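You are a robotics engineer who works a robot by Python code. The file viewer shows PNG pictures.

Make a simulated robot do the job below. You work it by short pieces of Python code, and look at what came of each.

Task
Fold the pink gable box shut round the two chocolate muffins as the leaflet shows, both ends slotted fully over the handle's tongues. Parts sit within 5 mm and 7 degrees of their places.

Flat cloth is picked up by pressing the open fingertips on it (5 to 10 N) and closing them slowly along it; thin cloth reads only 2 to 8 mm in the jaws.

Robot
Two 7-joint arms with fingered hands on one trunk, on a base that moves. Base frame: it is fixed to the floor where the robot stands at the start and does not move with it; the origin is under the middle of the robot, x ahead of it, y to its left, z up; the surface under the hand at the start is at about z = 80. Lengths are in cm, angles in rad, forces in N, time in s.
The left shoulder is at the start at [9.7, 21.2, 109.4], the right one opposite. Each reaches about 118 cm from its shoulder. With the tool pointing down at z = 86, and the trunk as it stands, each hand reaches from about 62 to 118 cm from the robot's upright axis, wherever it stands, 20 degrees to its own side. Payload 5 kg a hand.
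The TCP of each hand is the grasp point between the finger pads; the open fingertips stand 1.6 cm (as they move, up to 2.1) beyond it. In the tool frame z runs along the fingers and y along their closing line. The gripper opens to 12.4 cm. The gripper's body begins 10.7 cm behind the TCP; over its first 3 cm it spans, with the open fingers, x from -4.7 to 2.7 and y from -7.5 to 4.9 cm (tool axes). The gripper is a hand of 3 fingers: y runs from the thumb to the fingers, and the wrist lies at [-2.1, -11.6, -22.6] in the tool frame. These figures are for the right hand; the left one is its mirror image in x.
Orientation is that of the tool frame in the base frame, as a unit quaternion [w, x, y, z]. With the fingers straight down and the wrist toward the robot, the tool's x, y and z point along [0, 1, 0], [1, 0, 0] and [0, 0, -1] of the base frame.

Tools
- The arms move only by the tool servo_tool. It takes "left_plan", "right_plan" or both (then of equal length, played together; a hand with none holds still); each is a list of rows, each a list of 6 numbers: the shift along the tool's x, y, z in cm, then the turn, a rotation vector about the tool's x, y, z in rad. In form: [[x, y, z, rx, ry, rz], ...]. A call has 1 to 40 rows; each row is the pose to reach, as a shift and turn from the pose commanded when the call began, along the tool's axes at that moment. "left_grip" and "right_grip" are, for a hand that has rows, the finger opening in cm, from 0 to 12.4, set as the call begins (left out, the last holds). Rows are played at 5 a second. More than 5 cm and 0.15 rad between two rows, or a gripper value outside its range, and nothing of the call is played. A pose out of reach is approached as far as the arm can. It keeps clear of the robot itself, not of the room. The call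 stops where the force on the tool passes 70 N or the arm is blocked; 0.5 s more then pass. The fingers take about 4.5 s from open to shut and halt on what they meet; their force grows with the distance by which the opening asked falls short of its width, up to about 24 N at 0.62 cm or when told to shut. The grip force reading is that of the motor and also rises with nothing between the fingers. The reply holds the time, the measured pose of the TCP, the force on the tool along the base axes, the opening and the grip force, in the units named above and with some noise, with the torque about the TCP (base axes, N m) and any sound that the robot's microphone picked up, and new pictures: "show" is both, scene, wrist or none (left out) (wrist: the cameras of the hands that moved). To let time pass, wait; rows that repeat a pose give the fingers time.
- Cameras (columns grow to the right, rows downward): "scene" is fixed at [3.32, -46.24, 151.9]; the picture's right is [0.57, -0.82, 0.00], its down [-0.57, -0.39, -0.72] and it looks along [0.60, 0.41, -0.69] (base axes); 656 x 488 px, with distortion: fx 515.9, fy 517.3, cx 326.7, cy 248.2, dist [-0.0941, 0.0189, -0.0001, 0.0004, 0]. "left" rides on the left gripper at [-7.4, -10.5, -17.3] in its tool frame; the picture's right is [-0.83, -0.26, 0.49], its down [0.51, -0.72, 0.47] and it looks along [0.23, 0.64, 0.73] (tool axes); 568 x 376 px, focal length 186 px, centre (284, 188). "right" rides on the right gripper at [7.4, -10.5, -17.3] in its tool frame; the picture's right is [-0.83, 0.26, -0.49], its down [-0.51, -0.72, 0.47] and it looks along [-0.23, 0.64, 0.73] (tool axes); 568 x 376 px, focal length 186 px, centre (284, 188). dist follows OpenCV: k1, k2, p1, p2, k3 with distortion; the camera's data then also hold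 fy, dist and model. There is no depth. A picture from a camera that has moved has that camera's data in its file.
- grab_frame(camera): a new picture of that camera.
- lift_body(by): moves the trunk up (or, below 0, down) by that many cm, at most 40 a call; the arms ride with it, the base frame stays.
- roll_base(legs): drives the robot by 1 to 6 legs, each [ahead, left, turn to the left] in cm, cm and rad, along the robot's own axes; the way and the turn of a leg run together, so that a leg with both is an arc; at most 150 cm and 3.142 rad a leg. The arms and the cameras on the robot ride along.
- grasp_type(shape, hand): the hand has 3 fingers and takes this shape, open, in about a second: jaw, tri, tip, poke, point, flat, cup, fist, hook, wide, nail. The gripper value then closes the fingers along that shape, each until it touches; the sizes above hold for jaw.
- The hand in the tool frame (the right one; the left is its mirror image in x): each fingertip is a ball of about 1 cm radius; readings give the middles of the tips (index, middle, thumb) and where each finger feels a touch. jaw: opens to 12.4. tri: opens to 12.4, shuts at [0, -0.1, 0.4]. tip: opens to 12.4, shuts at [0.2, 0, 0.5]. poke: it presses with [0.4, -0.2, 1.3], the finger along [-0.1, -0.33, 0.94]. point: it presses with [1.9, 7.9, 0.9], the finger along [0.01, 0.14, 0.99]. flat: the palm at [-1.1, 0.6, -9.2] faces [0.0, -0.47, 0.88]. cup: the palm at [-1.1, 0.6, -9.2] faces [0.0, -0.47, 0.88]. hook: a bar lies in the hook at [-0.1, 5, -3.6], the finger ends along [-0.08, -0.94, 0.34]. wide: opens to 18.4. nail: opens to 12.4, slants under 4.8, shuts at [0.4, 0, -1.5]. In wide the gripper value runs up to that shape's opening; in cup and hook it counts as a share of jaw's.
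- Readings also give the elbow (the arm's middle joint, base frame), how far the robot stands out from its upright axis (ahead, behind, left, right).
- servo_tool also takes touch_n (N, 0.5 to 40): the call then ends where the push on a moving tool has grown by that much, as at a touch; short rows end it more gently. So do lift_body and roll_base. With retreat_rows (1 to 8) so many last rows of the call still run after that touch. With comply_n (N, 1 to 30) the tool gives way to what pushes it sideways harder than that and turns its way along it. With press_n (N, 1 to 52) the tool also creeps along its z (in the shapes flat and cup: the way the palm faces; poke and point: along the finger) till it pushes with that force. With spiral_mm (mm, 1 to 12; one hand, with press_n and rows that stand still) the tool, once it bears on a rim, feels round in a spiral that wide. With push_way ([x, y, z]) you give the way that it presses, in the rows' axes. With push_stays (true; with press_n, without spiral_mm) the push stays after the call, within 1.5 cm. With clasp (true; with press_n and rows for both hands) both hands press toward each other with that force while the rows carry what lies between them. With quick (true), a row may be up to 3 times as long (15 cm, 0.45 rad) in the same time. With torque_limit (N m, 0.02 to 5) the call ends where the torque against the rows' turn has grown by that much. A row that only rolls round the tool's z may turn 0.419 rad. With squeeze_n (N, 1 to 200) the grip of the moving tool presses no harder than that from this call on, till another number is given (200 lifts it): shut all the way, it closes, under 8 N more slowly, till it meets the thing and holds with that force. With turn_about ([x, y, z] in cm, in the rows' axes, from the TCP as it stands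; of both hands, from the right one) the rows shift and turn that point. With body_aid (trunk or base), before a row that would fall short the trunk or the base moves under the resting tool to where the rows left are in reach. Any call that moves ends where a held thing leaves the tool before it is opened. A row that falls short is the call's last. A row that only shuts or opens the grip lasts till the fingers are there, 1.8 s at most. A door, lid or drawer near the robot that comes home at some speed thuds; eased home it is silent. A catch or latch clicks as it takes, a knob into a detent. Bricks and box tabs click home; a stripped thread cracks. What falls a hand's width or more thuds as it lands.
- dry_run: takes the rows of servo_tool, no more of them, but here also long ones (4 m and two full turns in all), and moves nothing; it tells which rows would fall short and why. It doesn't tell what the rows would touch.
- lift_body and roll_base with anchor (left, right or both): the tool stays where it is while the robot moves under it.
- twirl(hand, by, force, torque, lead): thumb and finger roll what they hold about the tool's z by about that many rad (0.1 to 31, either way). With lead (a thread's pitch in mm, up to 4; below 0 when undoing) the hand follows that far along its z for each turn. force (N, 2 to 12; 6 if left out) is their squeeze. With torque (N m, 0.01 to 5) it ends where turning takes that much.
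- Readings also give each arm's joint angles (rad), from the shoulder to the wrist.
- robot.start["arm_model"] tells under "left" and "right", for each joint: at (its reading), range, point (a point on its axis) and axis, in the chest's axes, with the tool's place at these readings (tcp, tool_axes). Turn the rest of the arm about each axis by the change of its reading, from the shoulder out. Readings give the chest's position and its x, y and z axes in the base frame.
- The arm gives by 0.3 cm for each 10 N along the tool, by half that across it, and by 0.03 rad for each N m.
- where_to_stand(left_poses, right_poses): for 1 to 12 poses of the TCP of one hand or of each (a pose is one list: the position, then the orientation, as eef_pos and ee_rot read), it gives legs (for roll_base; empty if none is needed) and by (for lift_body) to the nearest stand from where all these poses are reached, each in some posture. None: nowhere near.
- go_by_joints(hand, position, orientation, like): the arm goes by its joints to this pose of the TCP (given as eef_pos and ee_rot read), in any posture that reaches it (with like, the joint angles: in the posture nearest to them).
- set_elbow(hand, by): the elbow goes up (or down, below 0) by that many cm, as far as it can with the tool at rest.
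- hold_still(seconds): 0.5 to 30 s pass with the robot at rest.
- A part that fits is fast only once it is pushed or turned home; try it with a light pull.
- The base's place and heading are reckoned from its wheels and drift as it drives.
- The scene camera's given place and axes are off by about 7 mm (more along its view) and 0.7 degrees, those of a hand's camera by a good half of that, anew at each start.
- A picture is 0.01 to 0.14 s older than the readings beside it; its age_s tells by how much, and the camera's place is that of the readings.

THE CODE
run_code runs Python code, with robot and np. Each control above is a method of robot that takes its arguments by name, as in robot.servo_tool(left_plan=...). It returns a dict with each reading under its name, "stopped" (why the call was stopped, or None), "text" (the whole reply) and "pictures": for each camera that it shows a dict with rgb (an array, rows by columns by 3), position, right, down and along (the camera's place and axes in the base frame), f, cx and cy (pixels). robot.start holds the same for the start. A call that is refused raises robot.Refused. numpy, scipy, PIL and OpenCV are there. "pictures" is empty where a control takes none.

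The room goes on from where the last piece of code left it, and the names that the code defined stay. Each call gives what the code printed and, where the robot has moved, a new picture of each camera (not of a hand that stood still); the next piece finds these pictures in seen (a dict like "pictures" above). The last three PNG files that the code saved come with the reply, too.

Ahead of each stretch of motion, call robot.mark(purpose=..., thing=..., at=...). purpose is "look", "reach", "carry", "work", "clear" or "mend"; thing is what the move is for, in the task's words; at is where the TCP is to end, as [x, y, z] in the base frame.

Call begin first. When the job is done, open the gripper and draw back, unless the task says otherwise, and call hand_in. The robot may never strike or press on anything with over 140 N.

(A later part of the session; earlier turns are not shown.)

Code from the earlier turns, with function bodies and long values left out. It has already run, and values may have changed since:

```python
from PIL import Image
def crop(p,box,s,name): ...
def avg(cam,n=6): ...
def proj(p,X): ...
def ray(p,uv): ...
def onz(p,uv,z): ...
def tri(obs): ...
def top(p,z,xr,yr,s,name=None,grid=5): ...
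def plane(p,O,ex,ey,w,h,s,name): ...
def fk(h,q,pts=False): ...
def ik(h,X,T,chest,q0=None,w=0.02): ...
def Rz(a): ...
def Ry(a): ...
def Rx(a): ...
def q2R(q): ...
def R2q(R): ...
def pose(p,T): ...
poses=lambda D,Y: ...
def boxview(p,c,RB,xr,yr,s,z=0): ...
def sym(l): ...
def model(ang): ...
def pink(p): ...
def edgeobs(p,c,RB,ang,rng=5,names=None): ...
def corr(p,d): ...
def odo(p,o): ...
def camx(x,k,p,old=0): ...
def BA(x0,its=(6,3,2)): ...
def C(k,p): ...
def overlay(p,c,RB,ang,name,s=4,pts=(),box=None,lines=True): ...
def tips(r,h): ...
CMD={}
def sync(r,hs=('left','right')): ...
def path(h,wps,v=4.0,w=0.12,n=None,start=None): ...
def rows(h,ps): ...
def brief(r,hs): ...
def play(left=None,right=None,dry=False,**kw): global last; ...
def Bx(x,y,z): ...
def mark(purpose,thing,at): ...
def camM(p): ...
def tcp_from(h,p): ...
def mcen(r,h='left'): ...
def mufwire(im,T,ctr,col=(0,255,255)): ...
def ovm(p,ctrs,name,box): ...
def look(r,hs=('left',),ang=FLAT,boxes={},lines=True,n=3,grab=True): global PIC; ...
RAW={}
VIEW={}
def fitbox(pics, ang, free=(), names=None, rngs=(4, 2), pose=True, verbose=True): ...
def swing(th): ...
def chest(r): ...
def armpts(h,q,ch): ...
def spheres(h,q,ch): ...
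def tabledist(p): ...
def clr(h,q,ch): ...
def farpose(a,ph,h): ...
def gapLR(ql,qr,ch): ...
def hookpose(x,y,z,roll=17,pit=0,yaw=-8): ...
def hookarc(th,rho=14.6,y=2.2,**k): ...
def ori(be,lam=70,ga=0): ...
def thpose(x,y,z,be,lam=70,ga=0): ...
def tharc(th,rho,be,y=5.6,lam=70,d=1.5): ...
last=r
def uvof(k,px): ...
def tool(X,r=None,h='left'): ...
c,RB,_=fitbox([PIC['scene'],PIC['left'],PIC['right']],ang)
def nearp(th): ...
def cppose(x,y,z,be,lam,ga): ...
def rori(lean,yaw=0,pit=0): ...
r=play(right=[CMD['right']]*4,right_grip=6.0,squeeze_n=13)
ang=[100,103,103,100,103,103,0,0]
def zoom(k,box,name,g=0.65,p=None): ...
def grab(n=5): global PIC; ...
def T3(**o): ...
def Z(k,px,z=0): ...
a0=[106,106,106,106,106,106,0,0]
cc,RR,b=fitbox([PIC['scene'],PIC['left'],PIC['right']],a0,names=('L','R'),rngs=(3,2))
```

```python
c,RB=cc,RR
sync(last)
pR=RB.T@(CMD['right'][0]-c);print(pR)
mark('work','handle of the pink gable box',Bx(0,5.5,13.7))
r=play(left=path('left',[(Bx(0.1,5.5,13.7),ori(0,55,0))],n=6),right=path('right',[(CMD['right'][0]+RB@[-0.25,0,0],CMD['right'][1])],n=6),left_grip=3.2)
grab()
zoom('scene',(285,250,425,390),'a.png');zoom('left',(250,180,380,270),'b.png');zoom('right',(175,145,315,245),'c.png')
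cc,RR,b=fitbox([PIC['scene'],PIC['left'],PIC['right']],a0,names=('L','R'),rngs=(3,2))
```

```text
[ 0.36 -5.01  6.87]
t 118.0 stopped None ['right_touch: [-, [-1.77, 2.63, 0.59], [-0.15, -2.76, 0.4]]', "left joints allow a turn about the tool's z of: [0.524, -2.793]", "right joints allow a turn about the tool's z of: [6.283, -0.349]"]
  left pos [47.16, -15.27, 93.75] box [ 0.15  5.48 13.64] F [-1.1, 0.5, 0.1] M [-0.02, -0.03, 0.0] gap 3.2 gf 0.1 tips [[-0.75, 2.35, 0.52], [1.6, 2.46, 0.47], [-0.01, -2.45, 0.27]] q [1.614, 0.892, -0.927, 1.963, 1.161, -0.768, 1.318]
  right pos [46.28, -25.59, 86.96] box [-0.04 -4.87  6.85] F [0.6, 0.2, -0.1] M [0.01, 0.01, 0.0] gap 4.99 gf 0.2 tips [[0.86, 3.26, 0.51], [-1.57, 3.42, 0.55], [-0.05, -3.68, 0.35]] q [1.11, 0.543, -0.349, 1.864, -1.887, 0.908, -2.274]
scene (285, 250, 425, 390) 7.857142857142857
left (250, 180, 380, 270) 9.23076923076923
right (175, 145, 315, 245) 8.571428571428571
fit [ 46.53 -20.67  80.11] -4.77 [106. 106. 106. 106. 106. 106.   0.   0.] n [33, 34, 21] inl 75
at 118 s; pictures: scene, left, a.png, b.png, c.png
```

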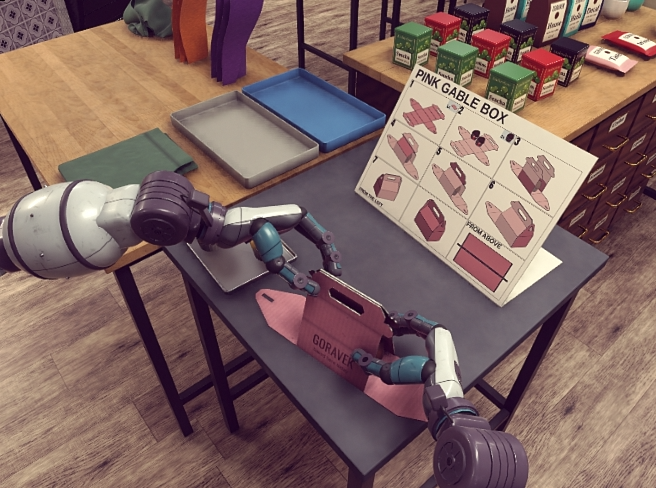

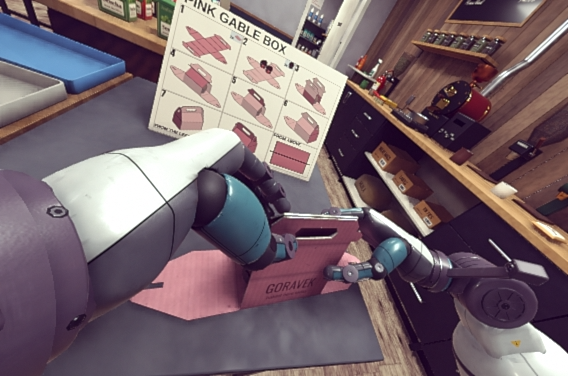

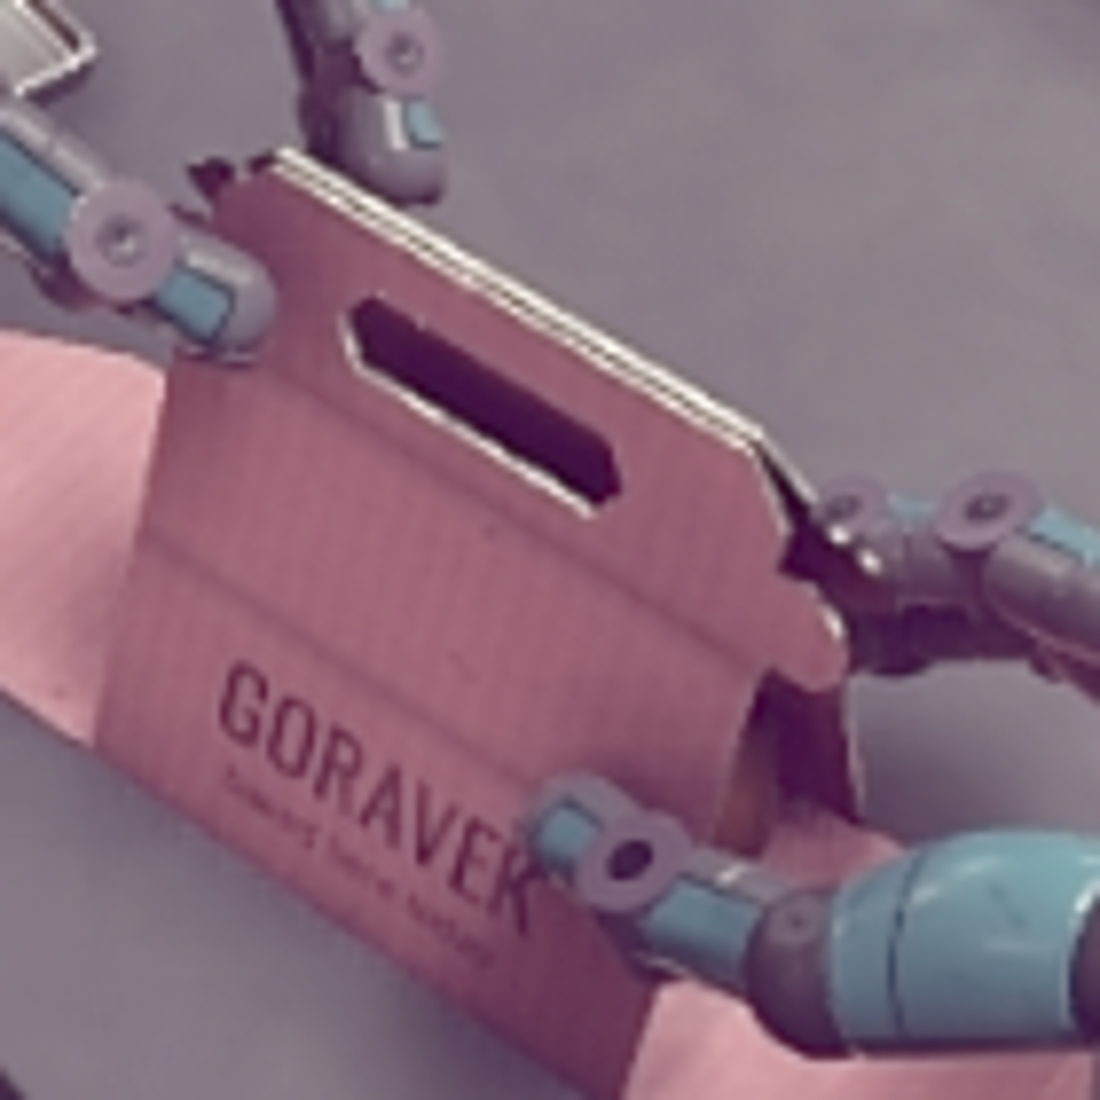

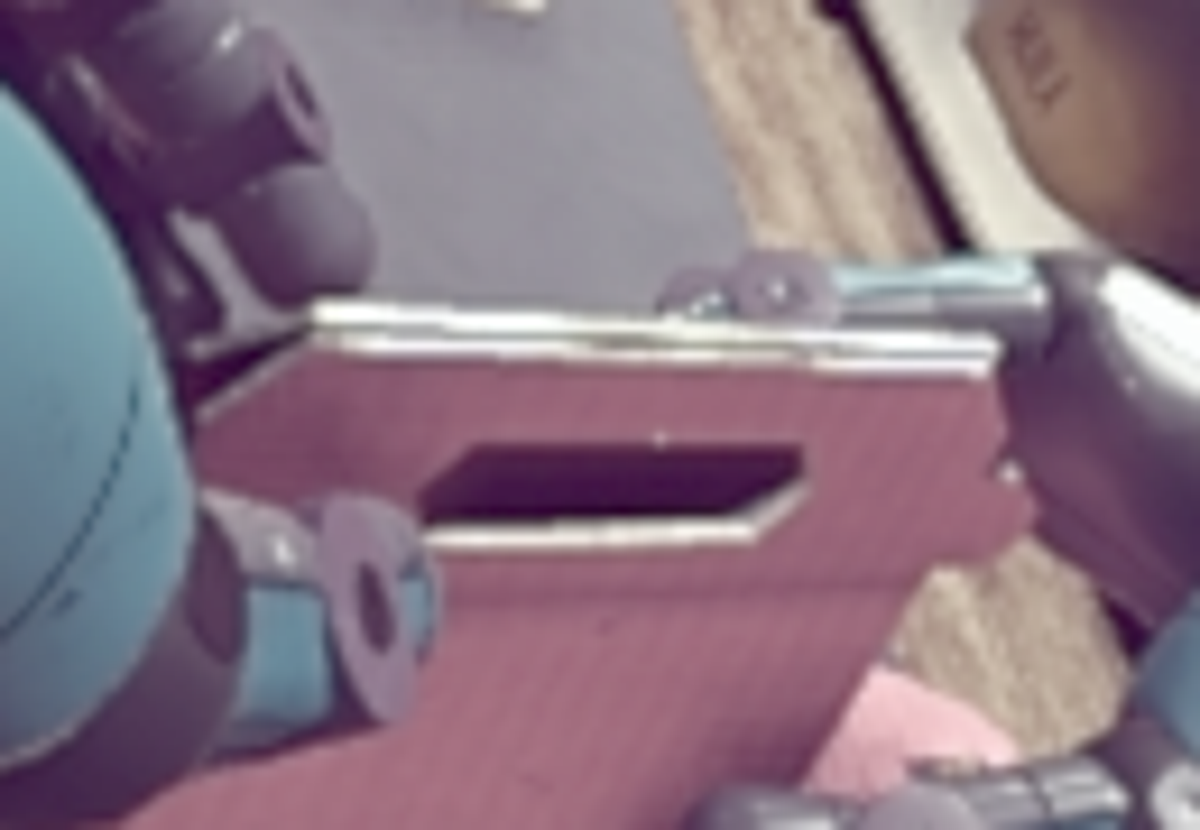

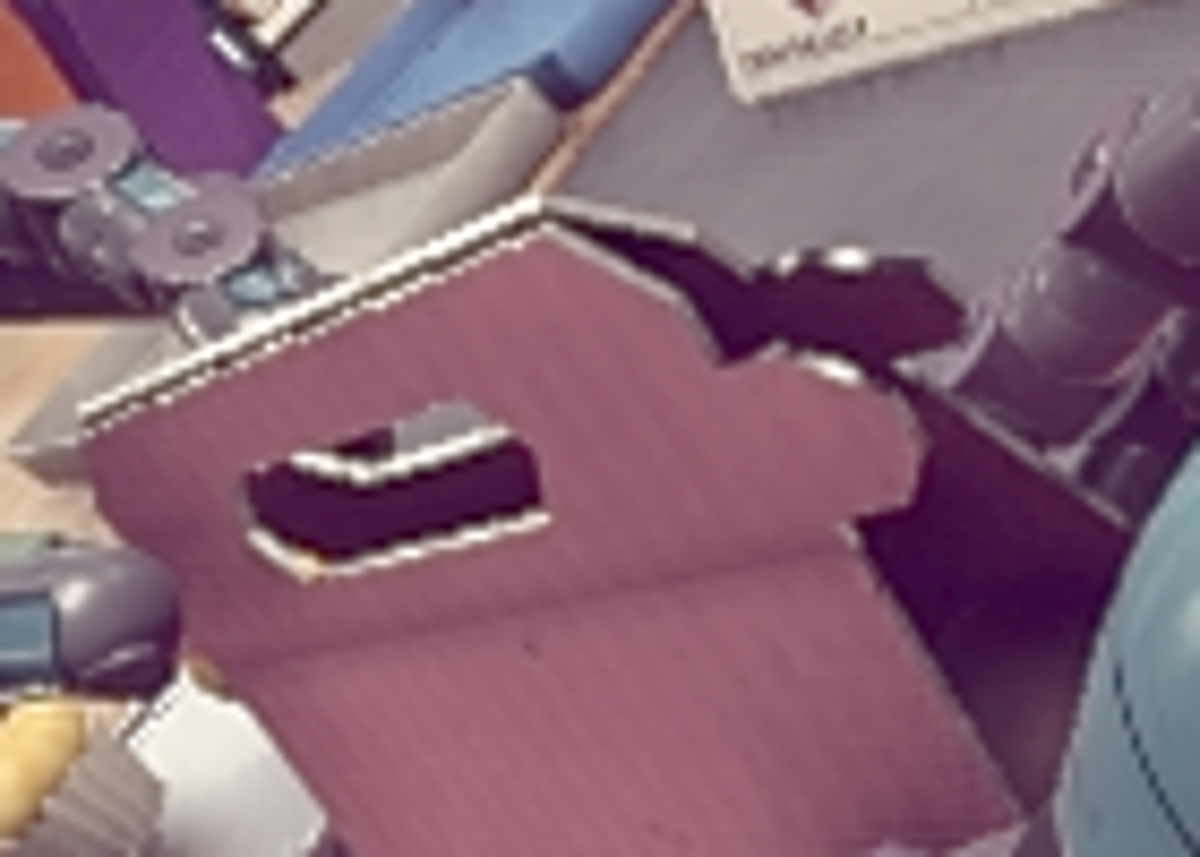

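```python
c,RB=cc,RR
a=T3(scene=(758,440),left=(995,358),right=(543,212));b=T3(scene=(279,158),left=(315,325),right=(78,420));print(a,b)
sync(last,['left'])
xr=b[0][0]
r=play(left=path('left',[(Bx(0.5*xr-0.1,5.5,13.7),ori(0,55,0))],n=2)+[(Bx(0.5*xr-0.1,5.5,13.6),ori(0,55,0))]*6,left_grip=0,squeeze_n=12)
grab()
zoom('scene',(285,250,425,390),'a.png');zoom('left',(250,180,380,270),'b.png');zoom('right',(175,145,315,245),'c.png')
cc,RR,b=fitbox([PIC['scene'],PIC['left'],PIC['right']],a0,names=('L','R'),rngs=(3,2))
```

```text
(array([ 0.34, -5.55, 15.35]), [array([-0.1, -0.2]), array([0.1, 0.2]), array([ 0.3, -0.2])]) (array([ 0.3 ,  5.6 , 15.34]), [array([-0.1, -0.7]), array([0.4, 0.7]), array([0.5, 0.1])])
t 120.1 stopped None ['left_touch: [[-0.66, 0.25, 0.49], [1.72, 0.64, 0.45], [0.09, -0.67, 0.38]]', "left joints allow a turn about the tool's z of: [3.665, -2.269]"]
  left pos [47.13, -15.02, 93.65] box [ 0.12  5.68 13.54] F [-0.2, 0.0, 0.2] M [0.03, 0.04, 0.01] gap 1.32 gf 8.7 tips [[-0.97, 1.07, 0.4], [1.58, 1.61, 0.38], [-0.01, -1.63, 0.31]] q [1.616, 0.894, -0.927, 1.957, 1.192, -0.763, 1.29]
scene (285, 250, 425, 390) 7.857142857142857
left (250, 180, 380, 270) 9.23076923076923
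right (175, 145, 315, 245) 8.571428571428571
fit [ 46.44 -20.56  80.11] -4.73 [106. 106. 106. 106. 106. 106.   0.   0.] n [33, 31, 24] inl 79
at 120 s; pictures: scene, right, left, a.png, b.png, c.png
```

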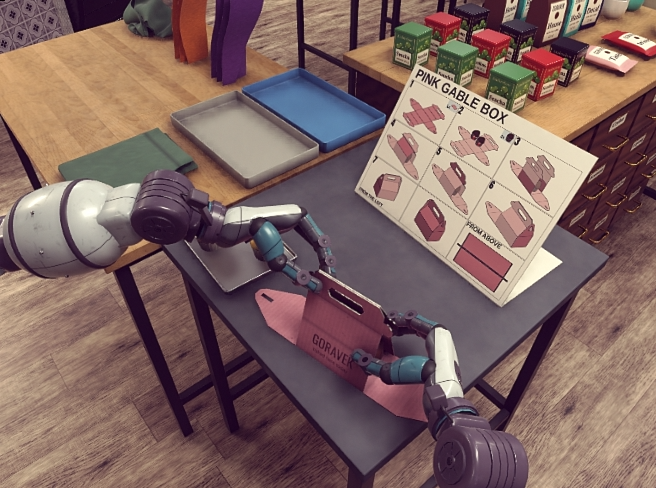

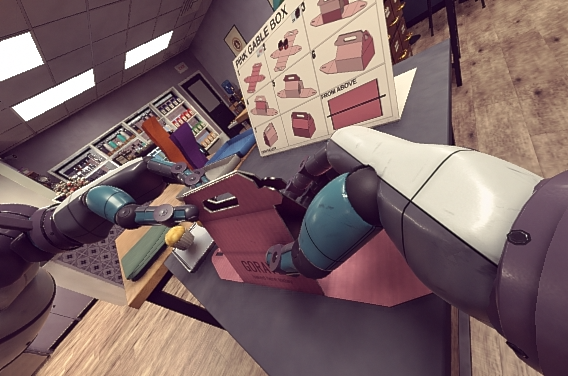

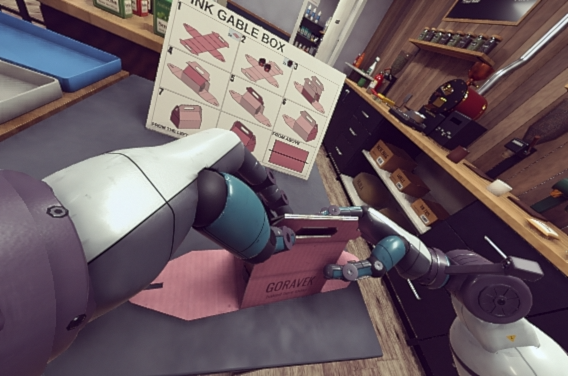

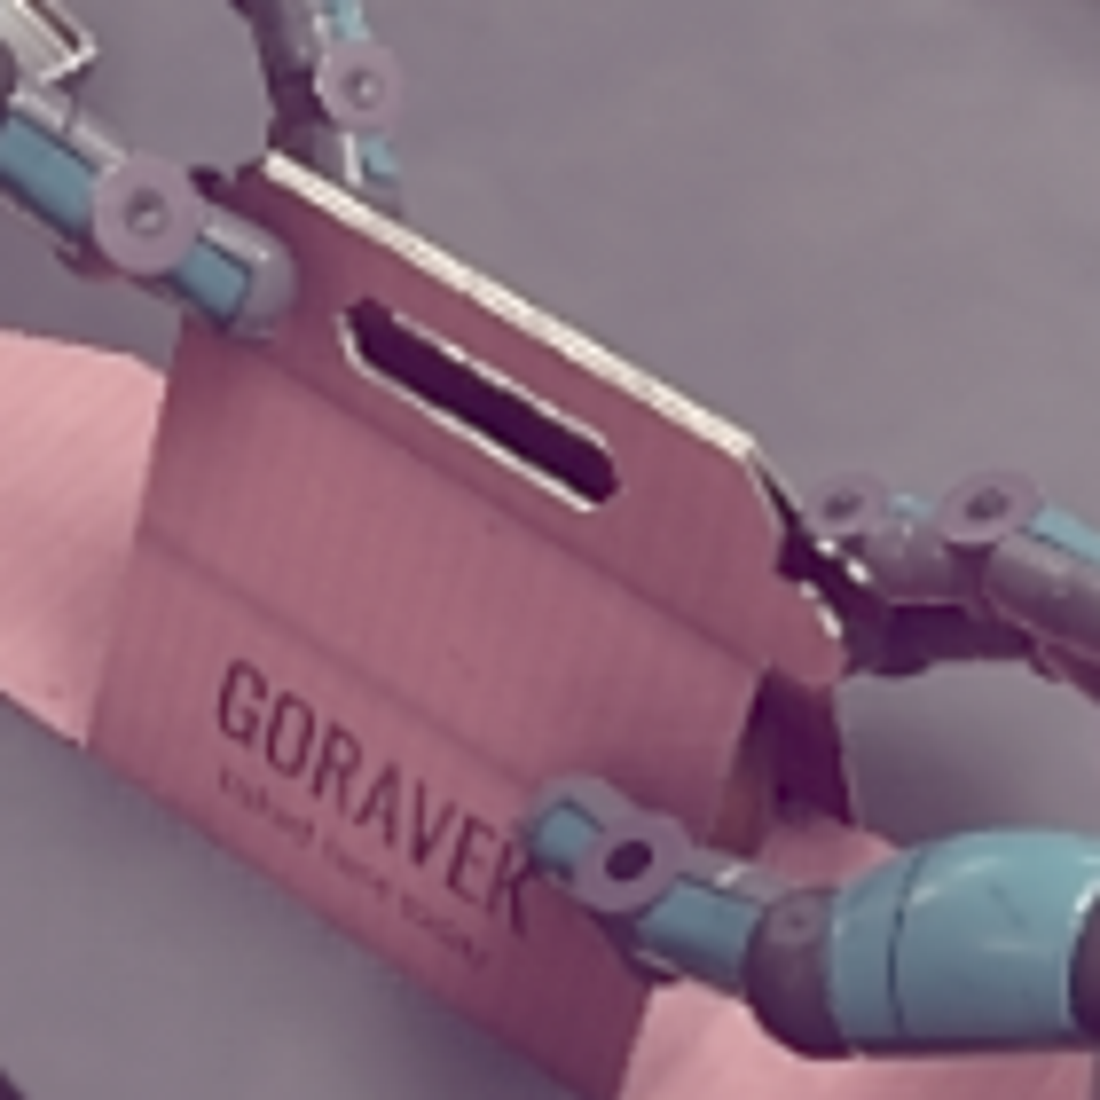

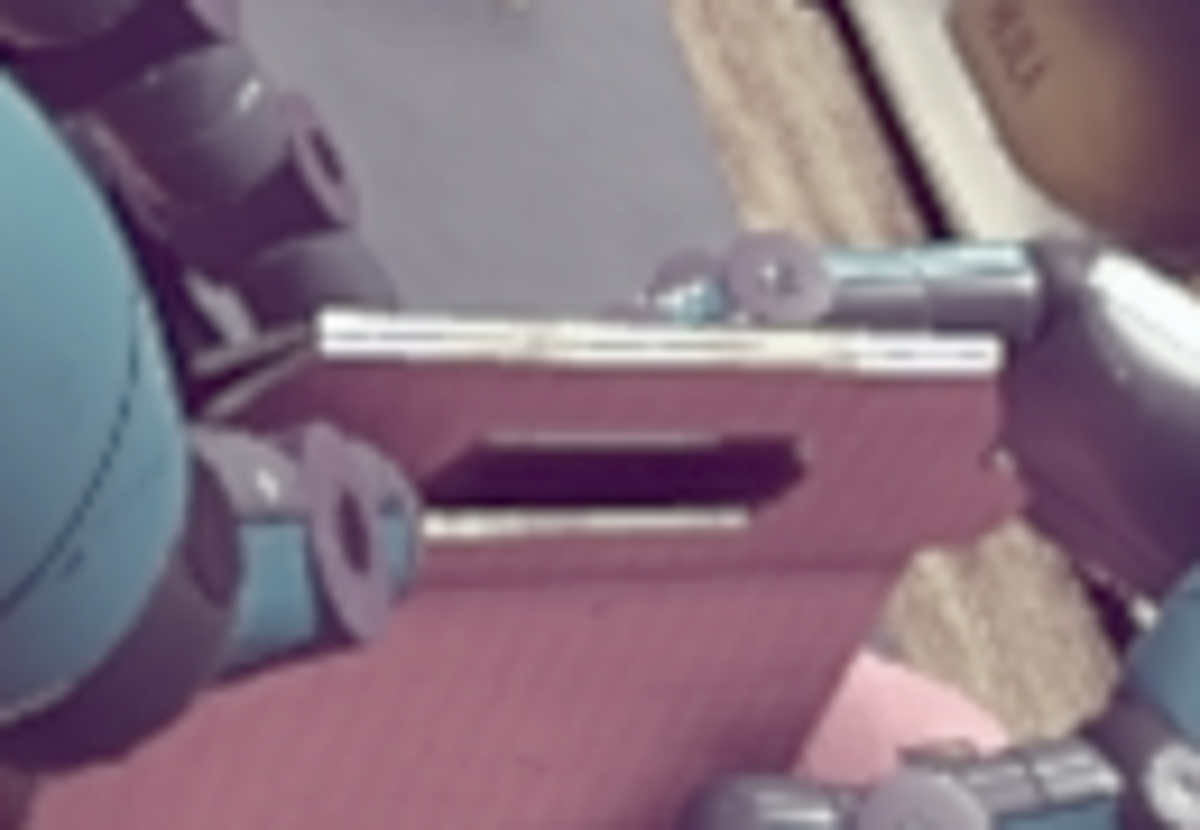

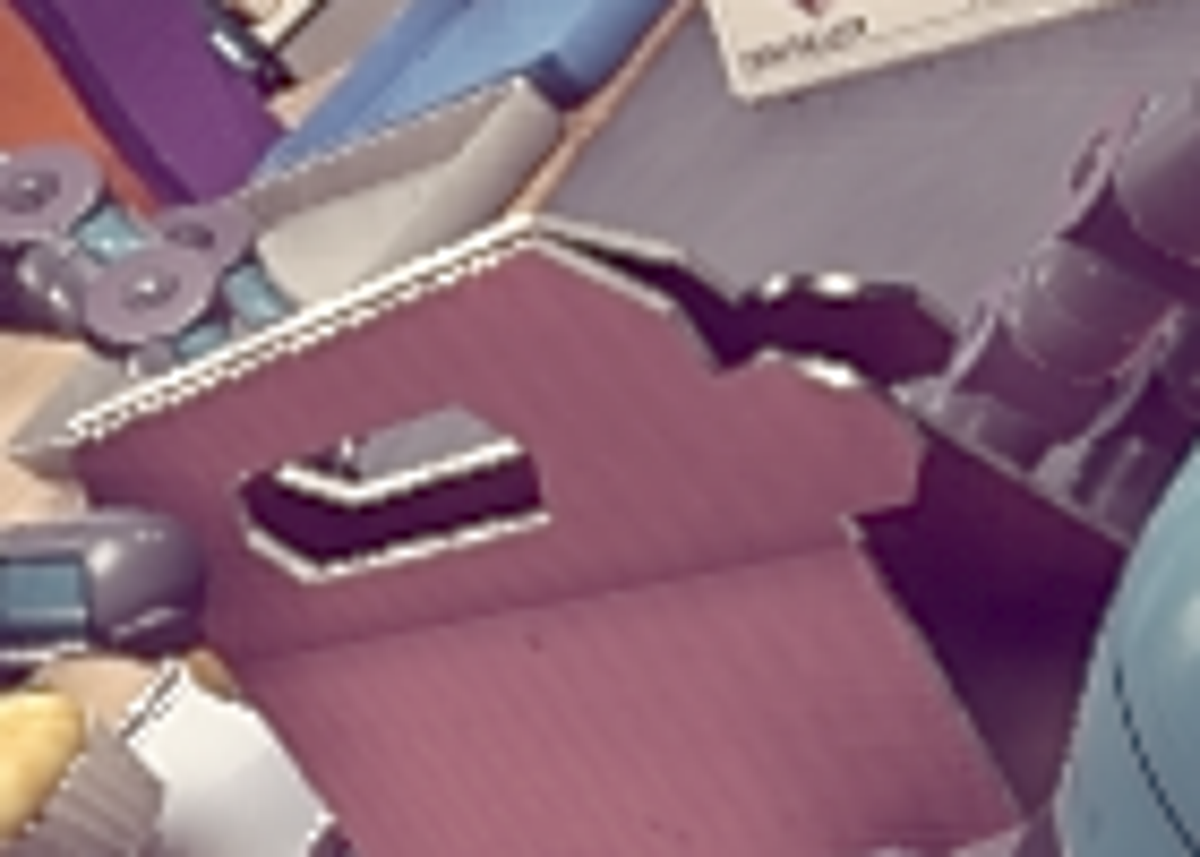

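```python
c,RB=cc,RR
print(last['text'])
r=play(left=[CMD['left']]*6,left_grip=0,squeeze_n=22)
print(r['left_mean force'],r['right_mean force'])
grab()
zoom('scene',(285,250,425,390),'a.png');zoom('left',(250,180,380,270),'b.png');zoom('right',(175,145,315,245),'c.png')
cc,RR,b=fitbox([PIC['scene'],PIC['left'],PIC['right']],a0,names=('L','R'),rngs=(3,2))
```

```text
time: 120.1
left_eef_pos: [47.13, -15.02, 93.65]
left_ee_rot: [0.312, 0.652, 0.601, -0.34]
left_wrist_force: [-0.2, 0.0, 0.2]
left_mean force: [0.07, -0.05, 0.03]
left_moment: [0.03, 0.04, 0.01]
left_finger_gap: 1.32
left_gripper_force: 8.7
left_shape: wide
left_fingertips: [[-0.97, 1.07, 0.4], [1.58, 1.61, 0.38], [-0.01, -1.63, 0.31]]
left_touch: [[-0.66, 0.25, 0.49], [1.72, 0.64, 0.45], [0.09, -0.67, 0.38]]
left_joint angles: [1.616, 0.894, -0.927, 1.957, 1.192, -0.763, 1.29]
left_elbow: [10.8, 39.34, 93.41]
right_eef_pos: [46.29, -25.58, 86.94]
right_ee_rot: [-0.388, 0.598, 0.575, 0.403]
right_wrist_force: [-0.2, -0.9, 0.4]
right_mean force: [-0.03, -0.03, 0.14]
right_moment: [-0.02, 0.01, -0.03]
right_finger_gap: 5.01
right_gripper_force: 0.2
right_shape: jaw
right_fingertips: [[0.81, 3.37, 0.5], [-1.57, 3.42, 0.55], [-0.05, -3.68, 0.35]]
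right_joint angles: [1.11, 0.543, -0.351, 1.864, -1.887, 0.908, -2.274]
right_elbow: [-3.5, -61.48, 74.09]
left joints allow a turn about the tool's z of: [3.665, -2.269]
trunk travel left (down, up): [-28.3, 28.1]
robot x, y, heading: [-31.91, -13.86, -0.083]
stands out: [86.8, 29.6, 66.1, 54.0]
chest position: [-23.47, -14.63, 110.54]
chest axes: [[0.8082, -0.068, -0.585], [0.0838, 0.9965, 0.0], [0.5829, -0.049, 0.8111]]
t 121.5 stopped None ['left_touch: [[-0.66, 0.15, 0.37], [1.62, 0.57, 0.43], [-0.02, -0.46, 0.33]]', "left joints allow a turn about the tool's z of: [3.665, -2.269]"]
  left pos [47.13, -15.0, 93.68] box [ 0.23  5.6  13.57] F [-0.1, 0.0, -1.2] M [0.0, 0.02, 0.02] gap 0.84 gf 15.9 tips [[-0.8, 0.81, 0.43], [1.51, 1.28, 0.29], [0.02, -1.31, 0.3]] q [1.616, 0.894, -0.927, 1.957, 1.192, -0.763, 1.292]
[-0.1, 0.1, 0.04] [0.02, 0.17, -0.15]
scene (285, 250, 425, 390) 7.857142857142857
left (250, 180, 380, 270) 9.23076923076923
right (175, 145, 315, 245) 8.571428571428571
fit [ 46.63 -20.27  80.11] -7.06 [106. 106. 106. 106. 106. 106.   0.   0.] n [33, 34, 24] inl 63
at 122 s; pictures: scene, right, left, a.png, b.png, c.png
```

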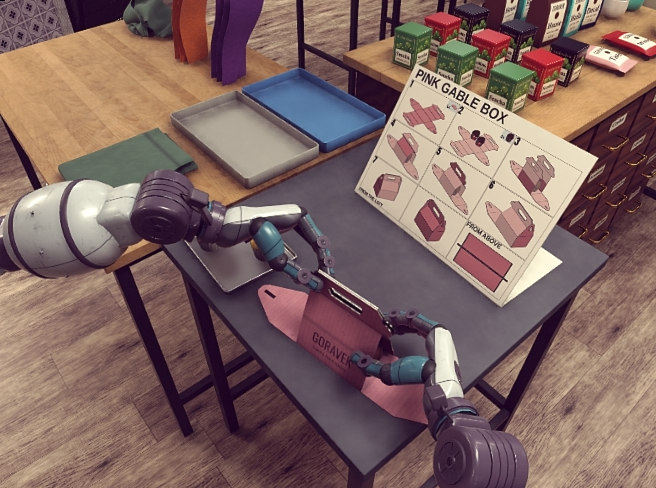

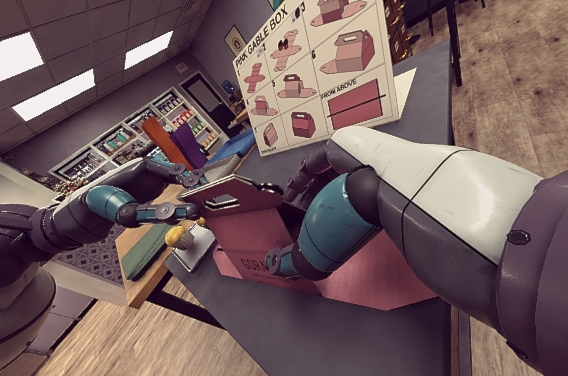

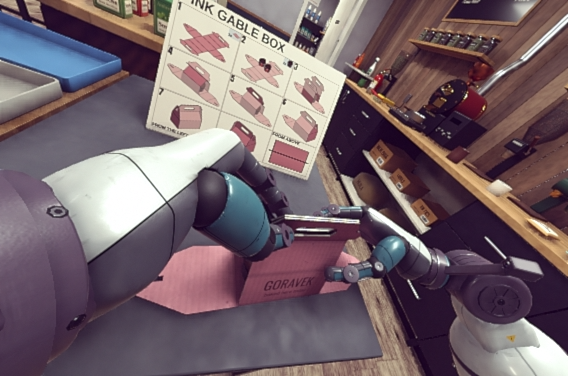

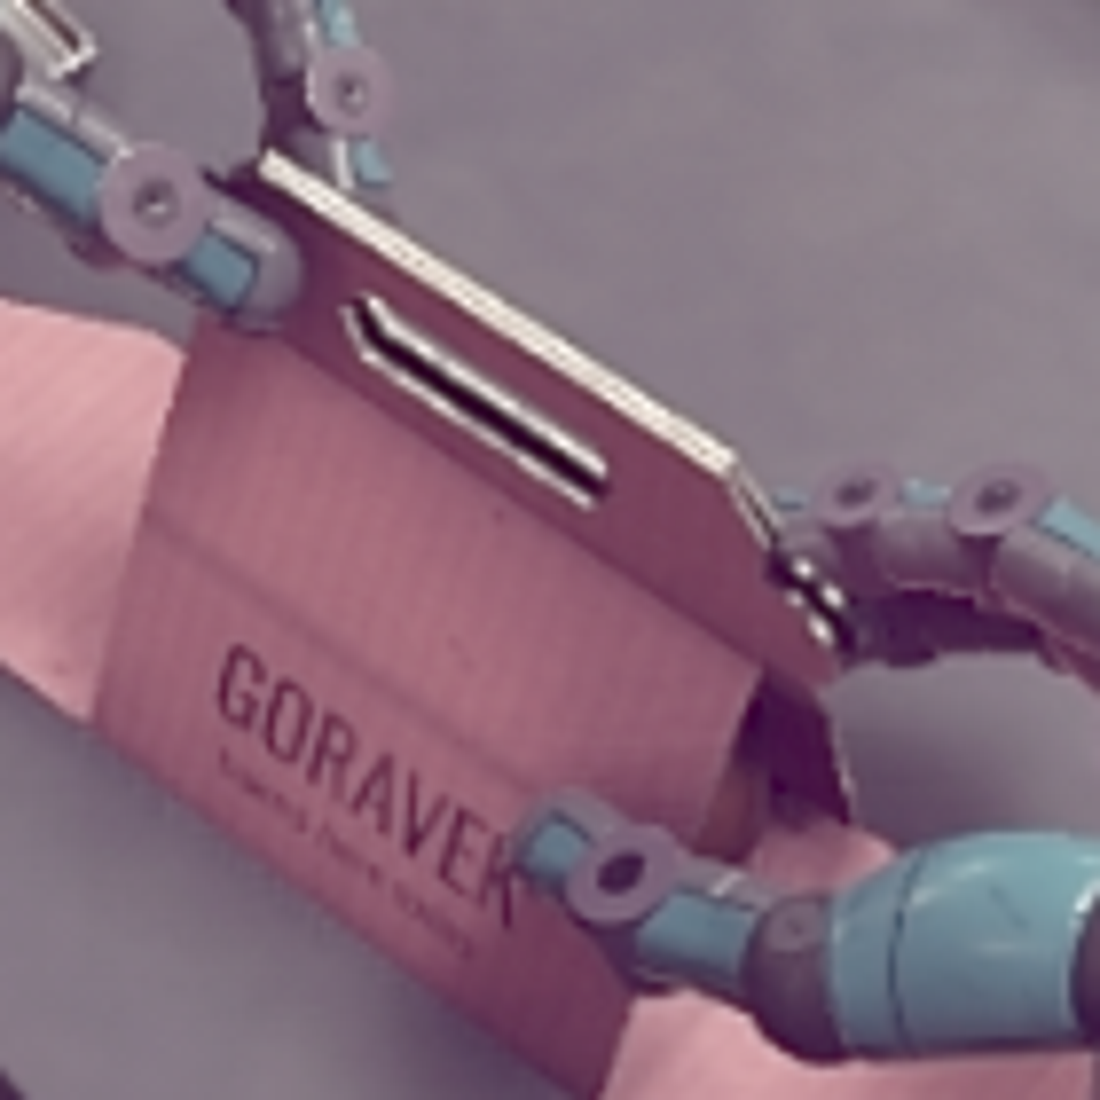

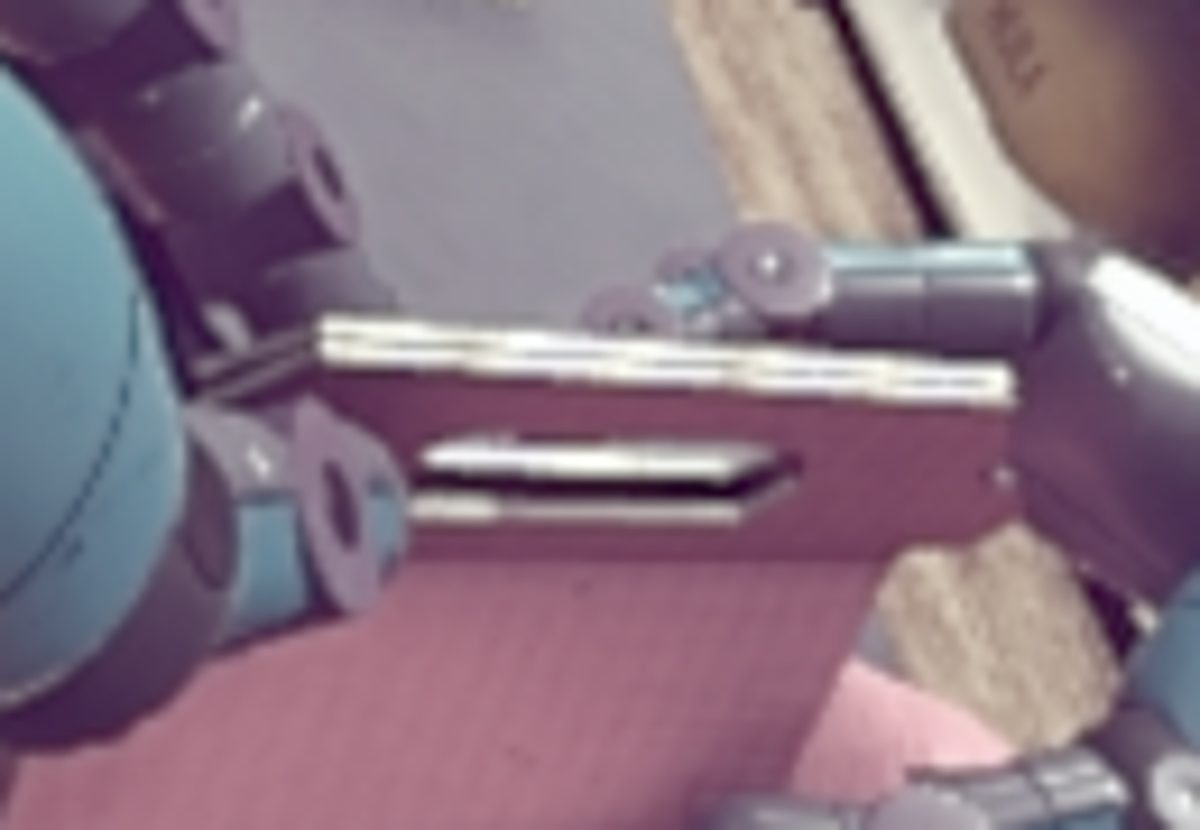

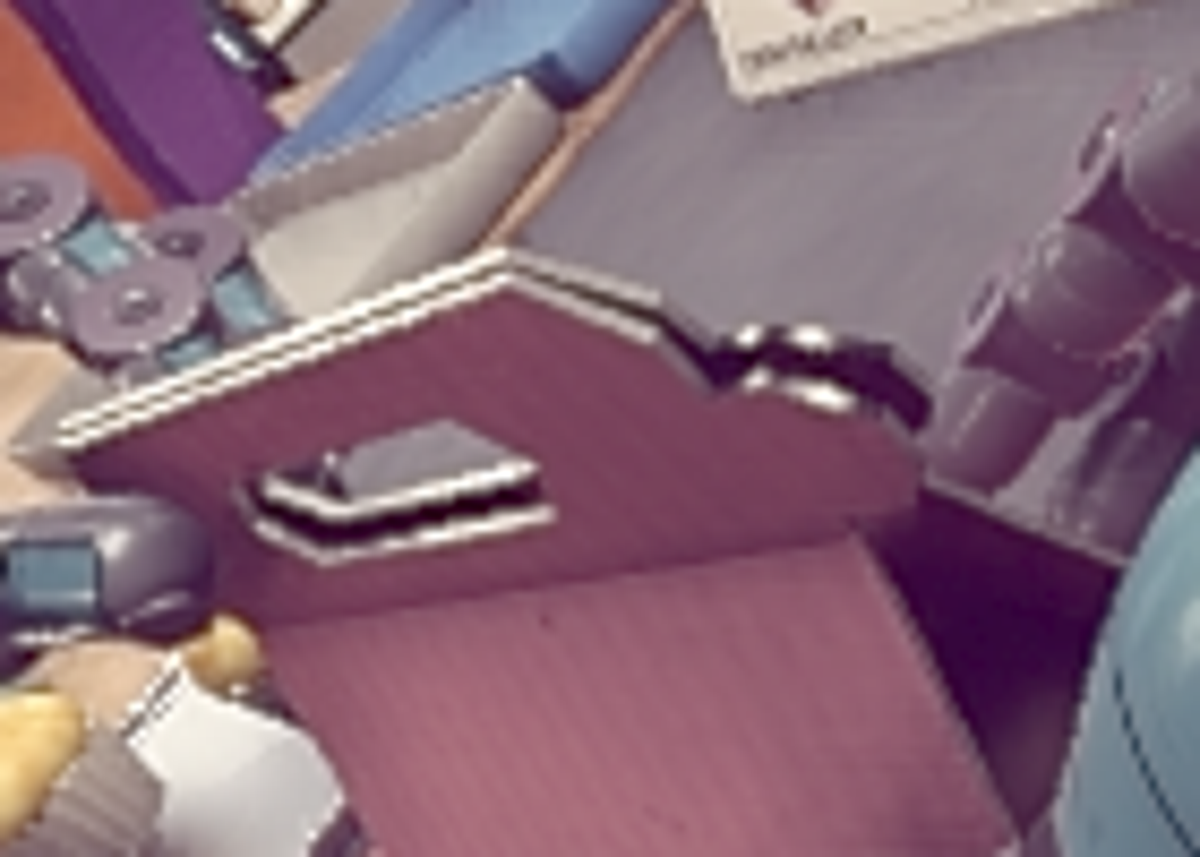

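```python
a=T3(scene=(730,468),left=(1012,388),right=(510,270));b=T3(scene=(265,160),left=(322,340),right=(60,440));print(a,b)
sync(last)
pL,TL_=CMD['left'];pR,TR_=CMD['right']
mark('work','roof of the pink gable box',pL+[0,0,-1.45])
psl=[(pL+[0,0,-d],TL_) for d in (0.1,0.25,0.4,0.55,0.7,0.85,1.0,1.15,1.3,1.4,1.45,1.45,1.45)]
psr=[(pR,TR_)]*4+path('right',[(Bx(0,-12.5,6.5),rori(68))],n=6)
r=play(left=psl,right=psr,right_grip=9.8)
print(r.get('left_mean force'))
ang=[90,141,90,90,141,90,0,0]
grab()
cc,RR,b=fitbox([PIC['scene'],PIC['left'],PIC['right']],ang,names=('L','R'),rngs=(5,3,2));c,RB=cc,RR
look(last,hs=('left','right'),ang=ang,boxes={'scene':(240,240,470,440),'left':(120,170,420,330),'right':(130,120,450,330)},grab=False)
```

```text
(array([-0.35, -5.62, 15.28]), [array([-0. , -0.2]), array([0.1, 0.3]), array([ 0.2, -0.2])]) (array([ 0.07,  5.6 , 15.36]), [array([-0.3, -0.1]), array([0.2, 0.1]), array([ 0.3, -0.2])])
  resync left [-0.12  0.1   0.81]
t 125.7 stopped None ['left_touch: [[-0.91, 0.11, 0.34], [1.57, 0.16, 0.28], [-0.19, -0.33, 0.19]]', "left joints allow a turn about the tool's z of: [0.349, -2.269]", "right joints allow a turn about the tool's z of: [6.283, -0.349]"]
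  left pos [47.01, -14.9, 93.04] box [ 0.1   5.69 12.93] F [0.4, 0.8, 15.3] M [-0.07, 0.04, 0.04] gap 0.5 gf 22.3 tips [[-0.94, 0.71, 0.36], [1.44, 0.95, 0.36], [-0.04, -1.01, 0.22]] q [1.599, 0.895, -0.923, 1.957, 1.185, -0.744, 1.285]
  right pos [45.49, -33.05, 86.59] box [  0.09 -12.52   6.48] F [-0.4, -0.2, 0.9] M [-0.03, 0.01, -0.01] gap 9.86 gf 0.1 tips [[0.89, 5.86, 0.47], [-1.49, 5.92, 0.49], [-0.02, -5.98, 0.38]] q [1.051, 0.628, -0.26, 1.855, -1.778, 0.899, -2.353]
[0.2, 0.96, 14.85]
fit [ 46.4  -20.44  80.11] -6.39 [ 90. 141.  90.  90. 141.  90.   0.   0.] n [58, 45, 32] inl 111
scene ((240, 240, 470, 440), 5.217391304347826)
left ((120, 170, 420, 330), 4.0)
right ((130, 120, 450, 330), 3.75)
at 126 s; pictures: scene, right, left, a.png, b.png, c.png
```

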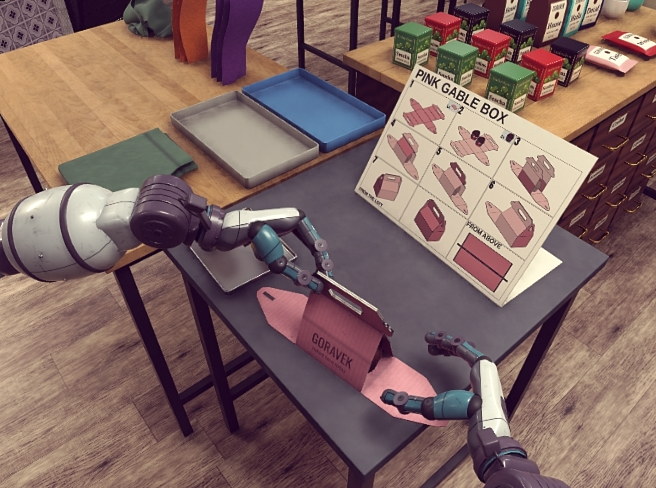

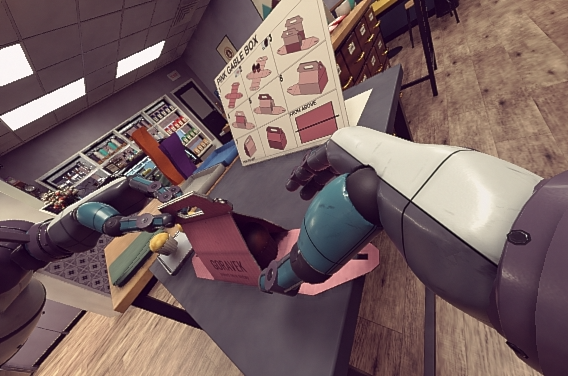

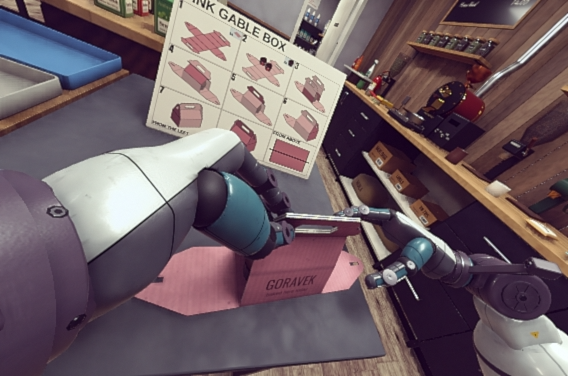

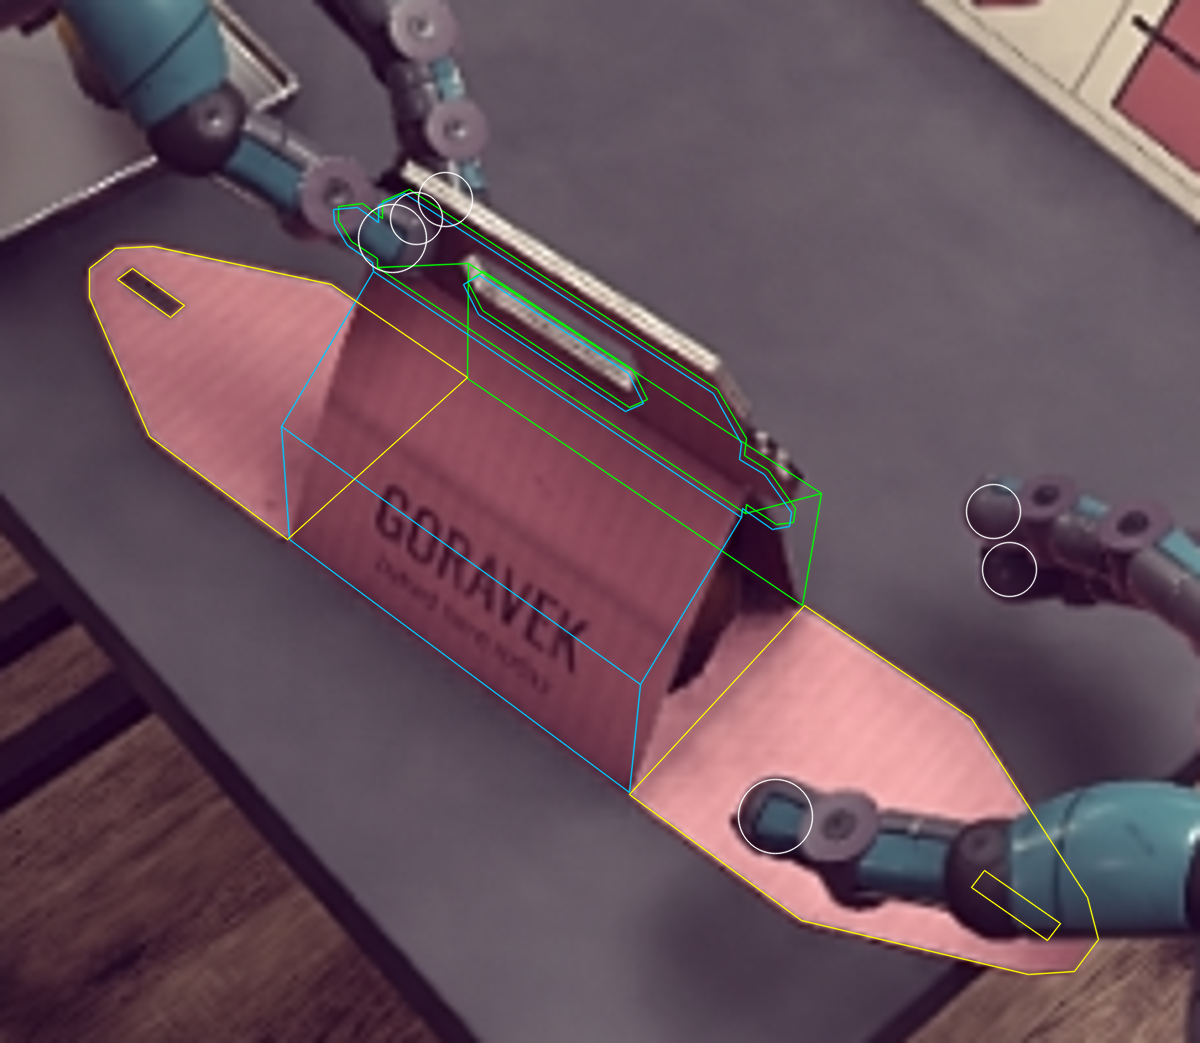

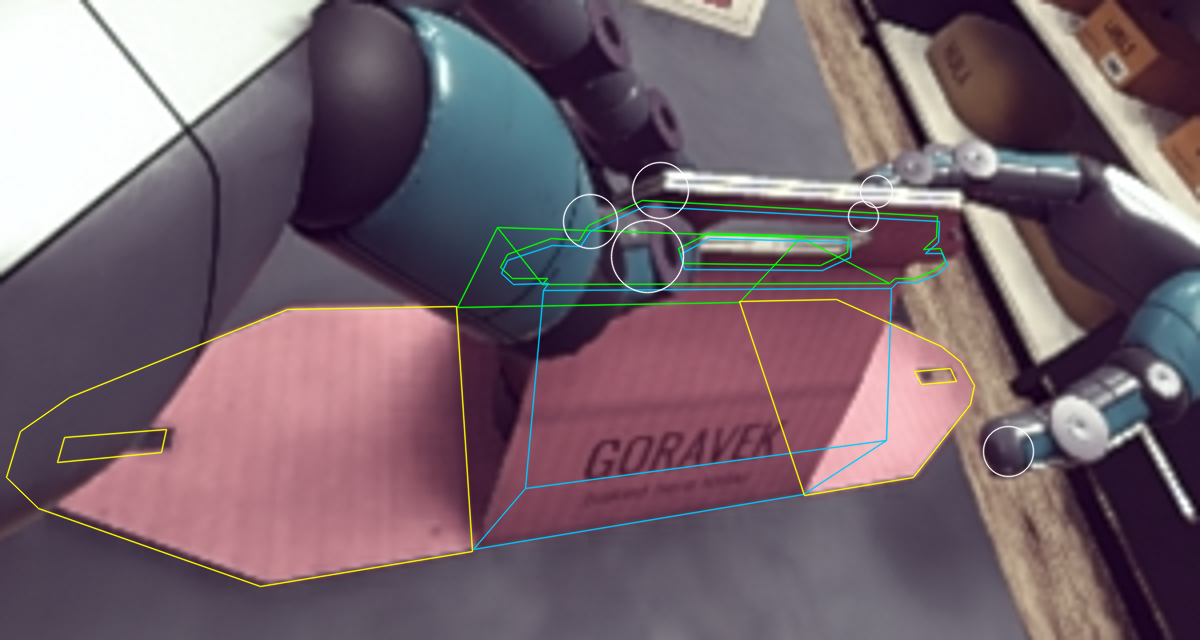

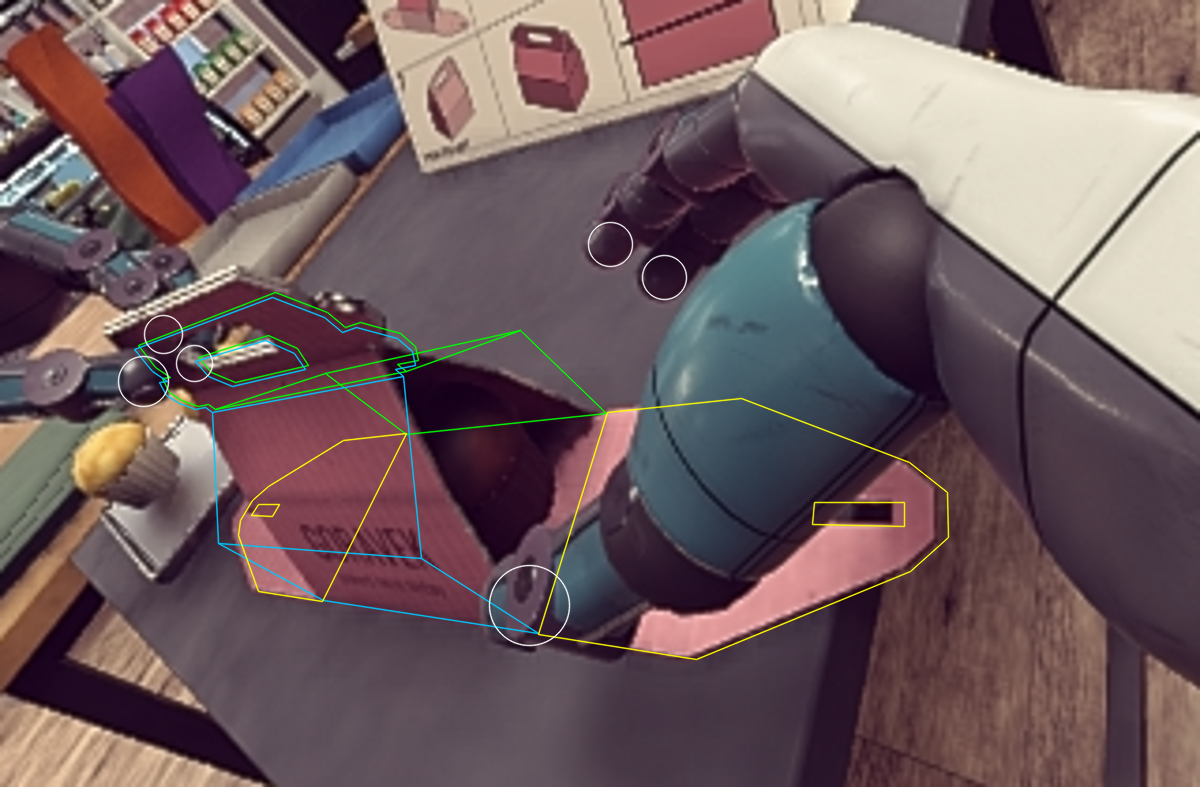

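```python
CMD['left']=(pL+[0,0,-1.45],TL_)
zoom('scene',(285,255,425,395),'a.png',0.55);zoom('left',(230,190,380,320),'b.png',0.55);zoom('right',(150,180,310,300),'c.png',0.5)
```

```text
scene (285, 255, 425, 395) 7.857142857142857
left (230, 190, 380, 320) 8.0
right (150, 180, 310, 300) 7.5
at 126 s; pictures: a.png, b.png, c.png
```

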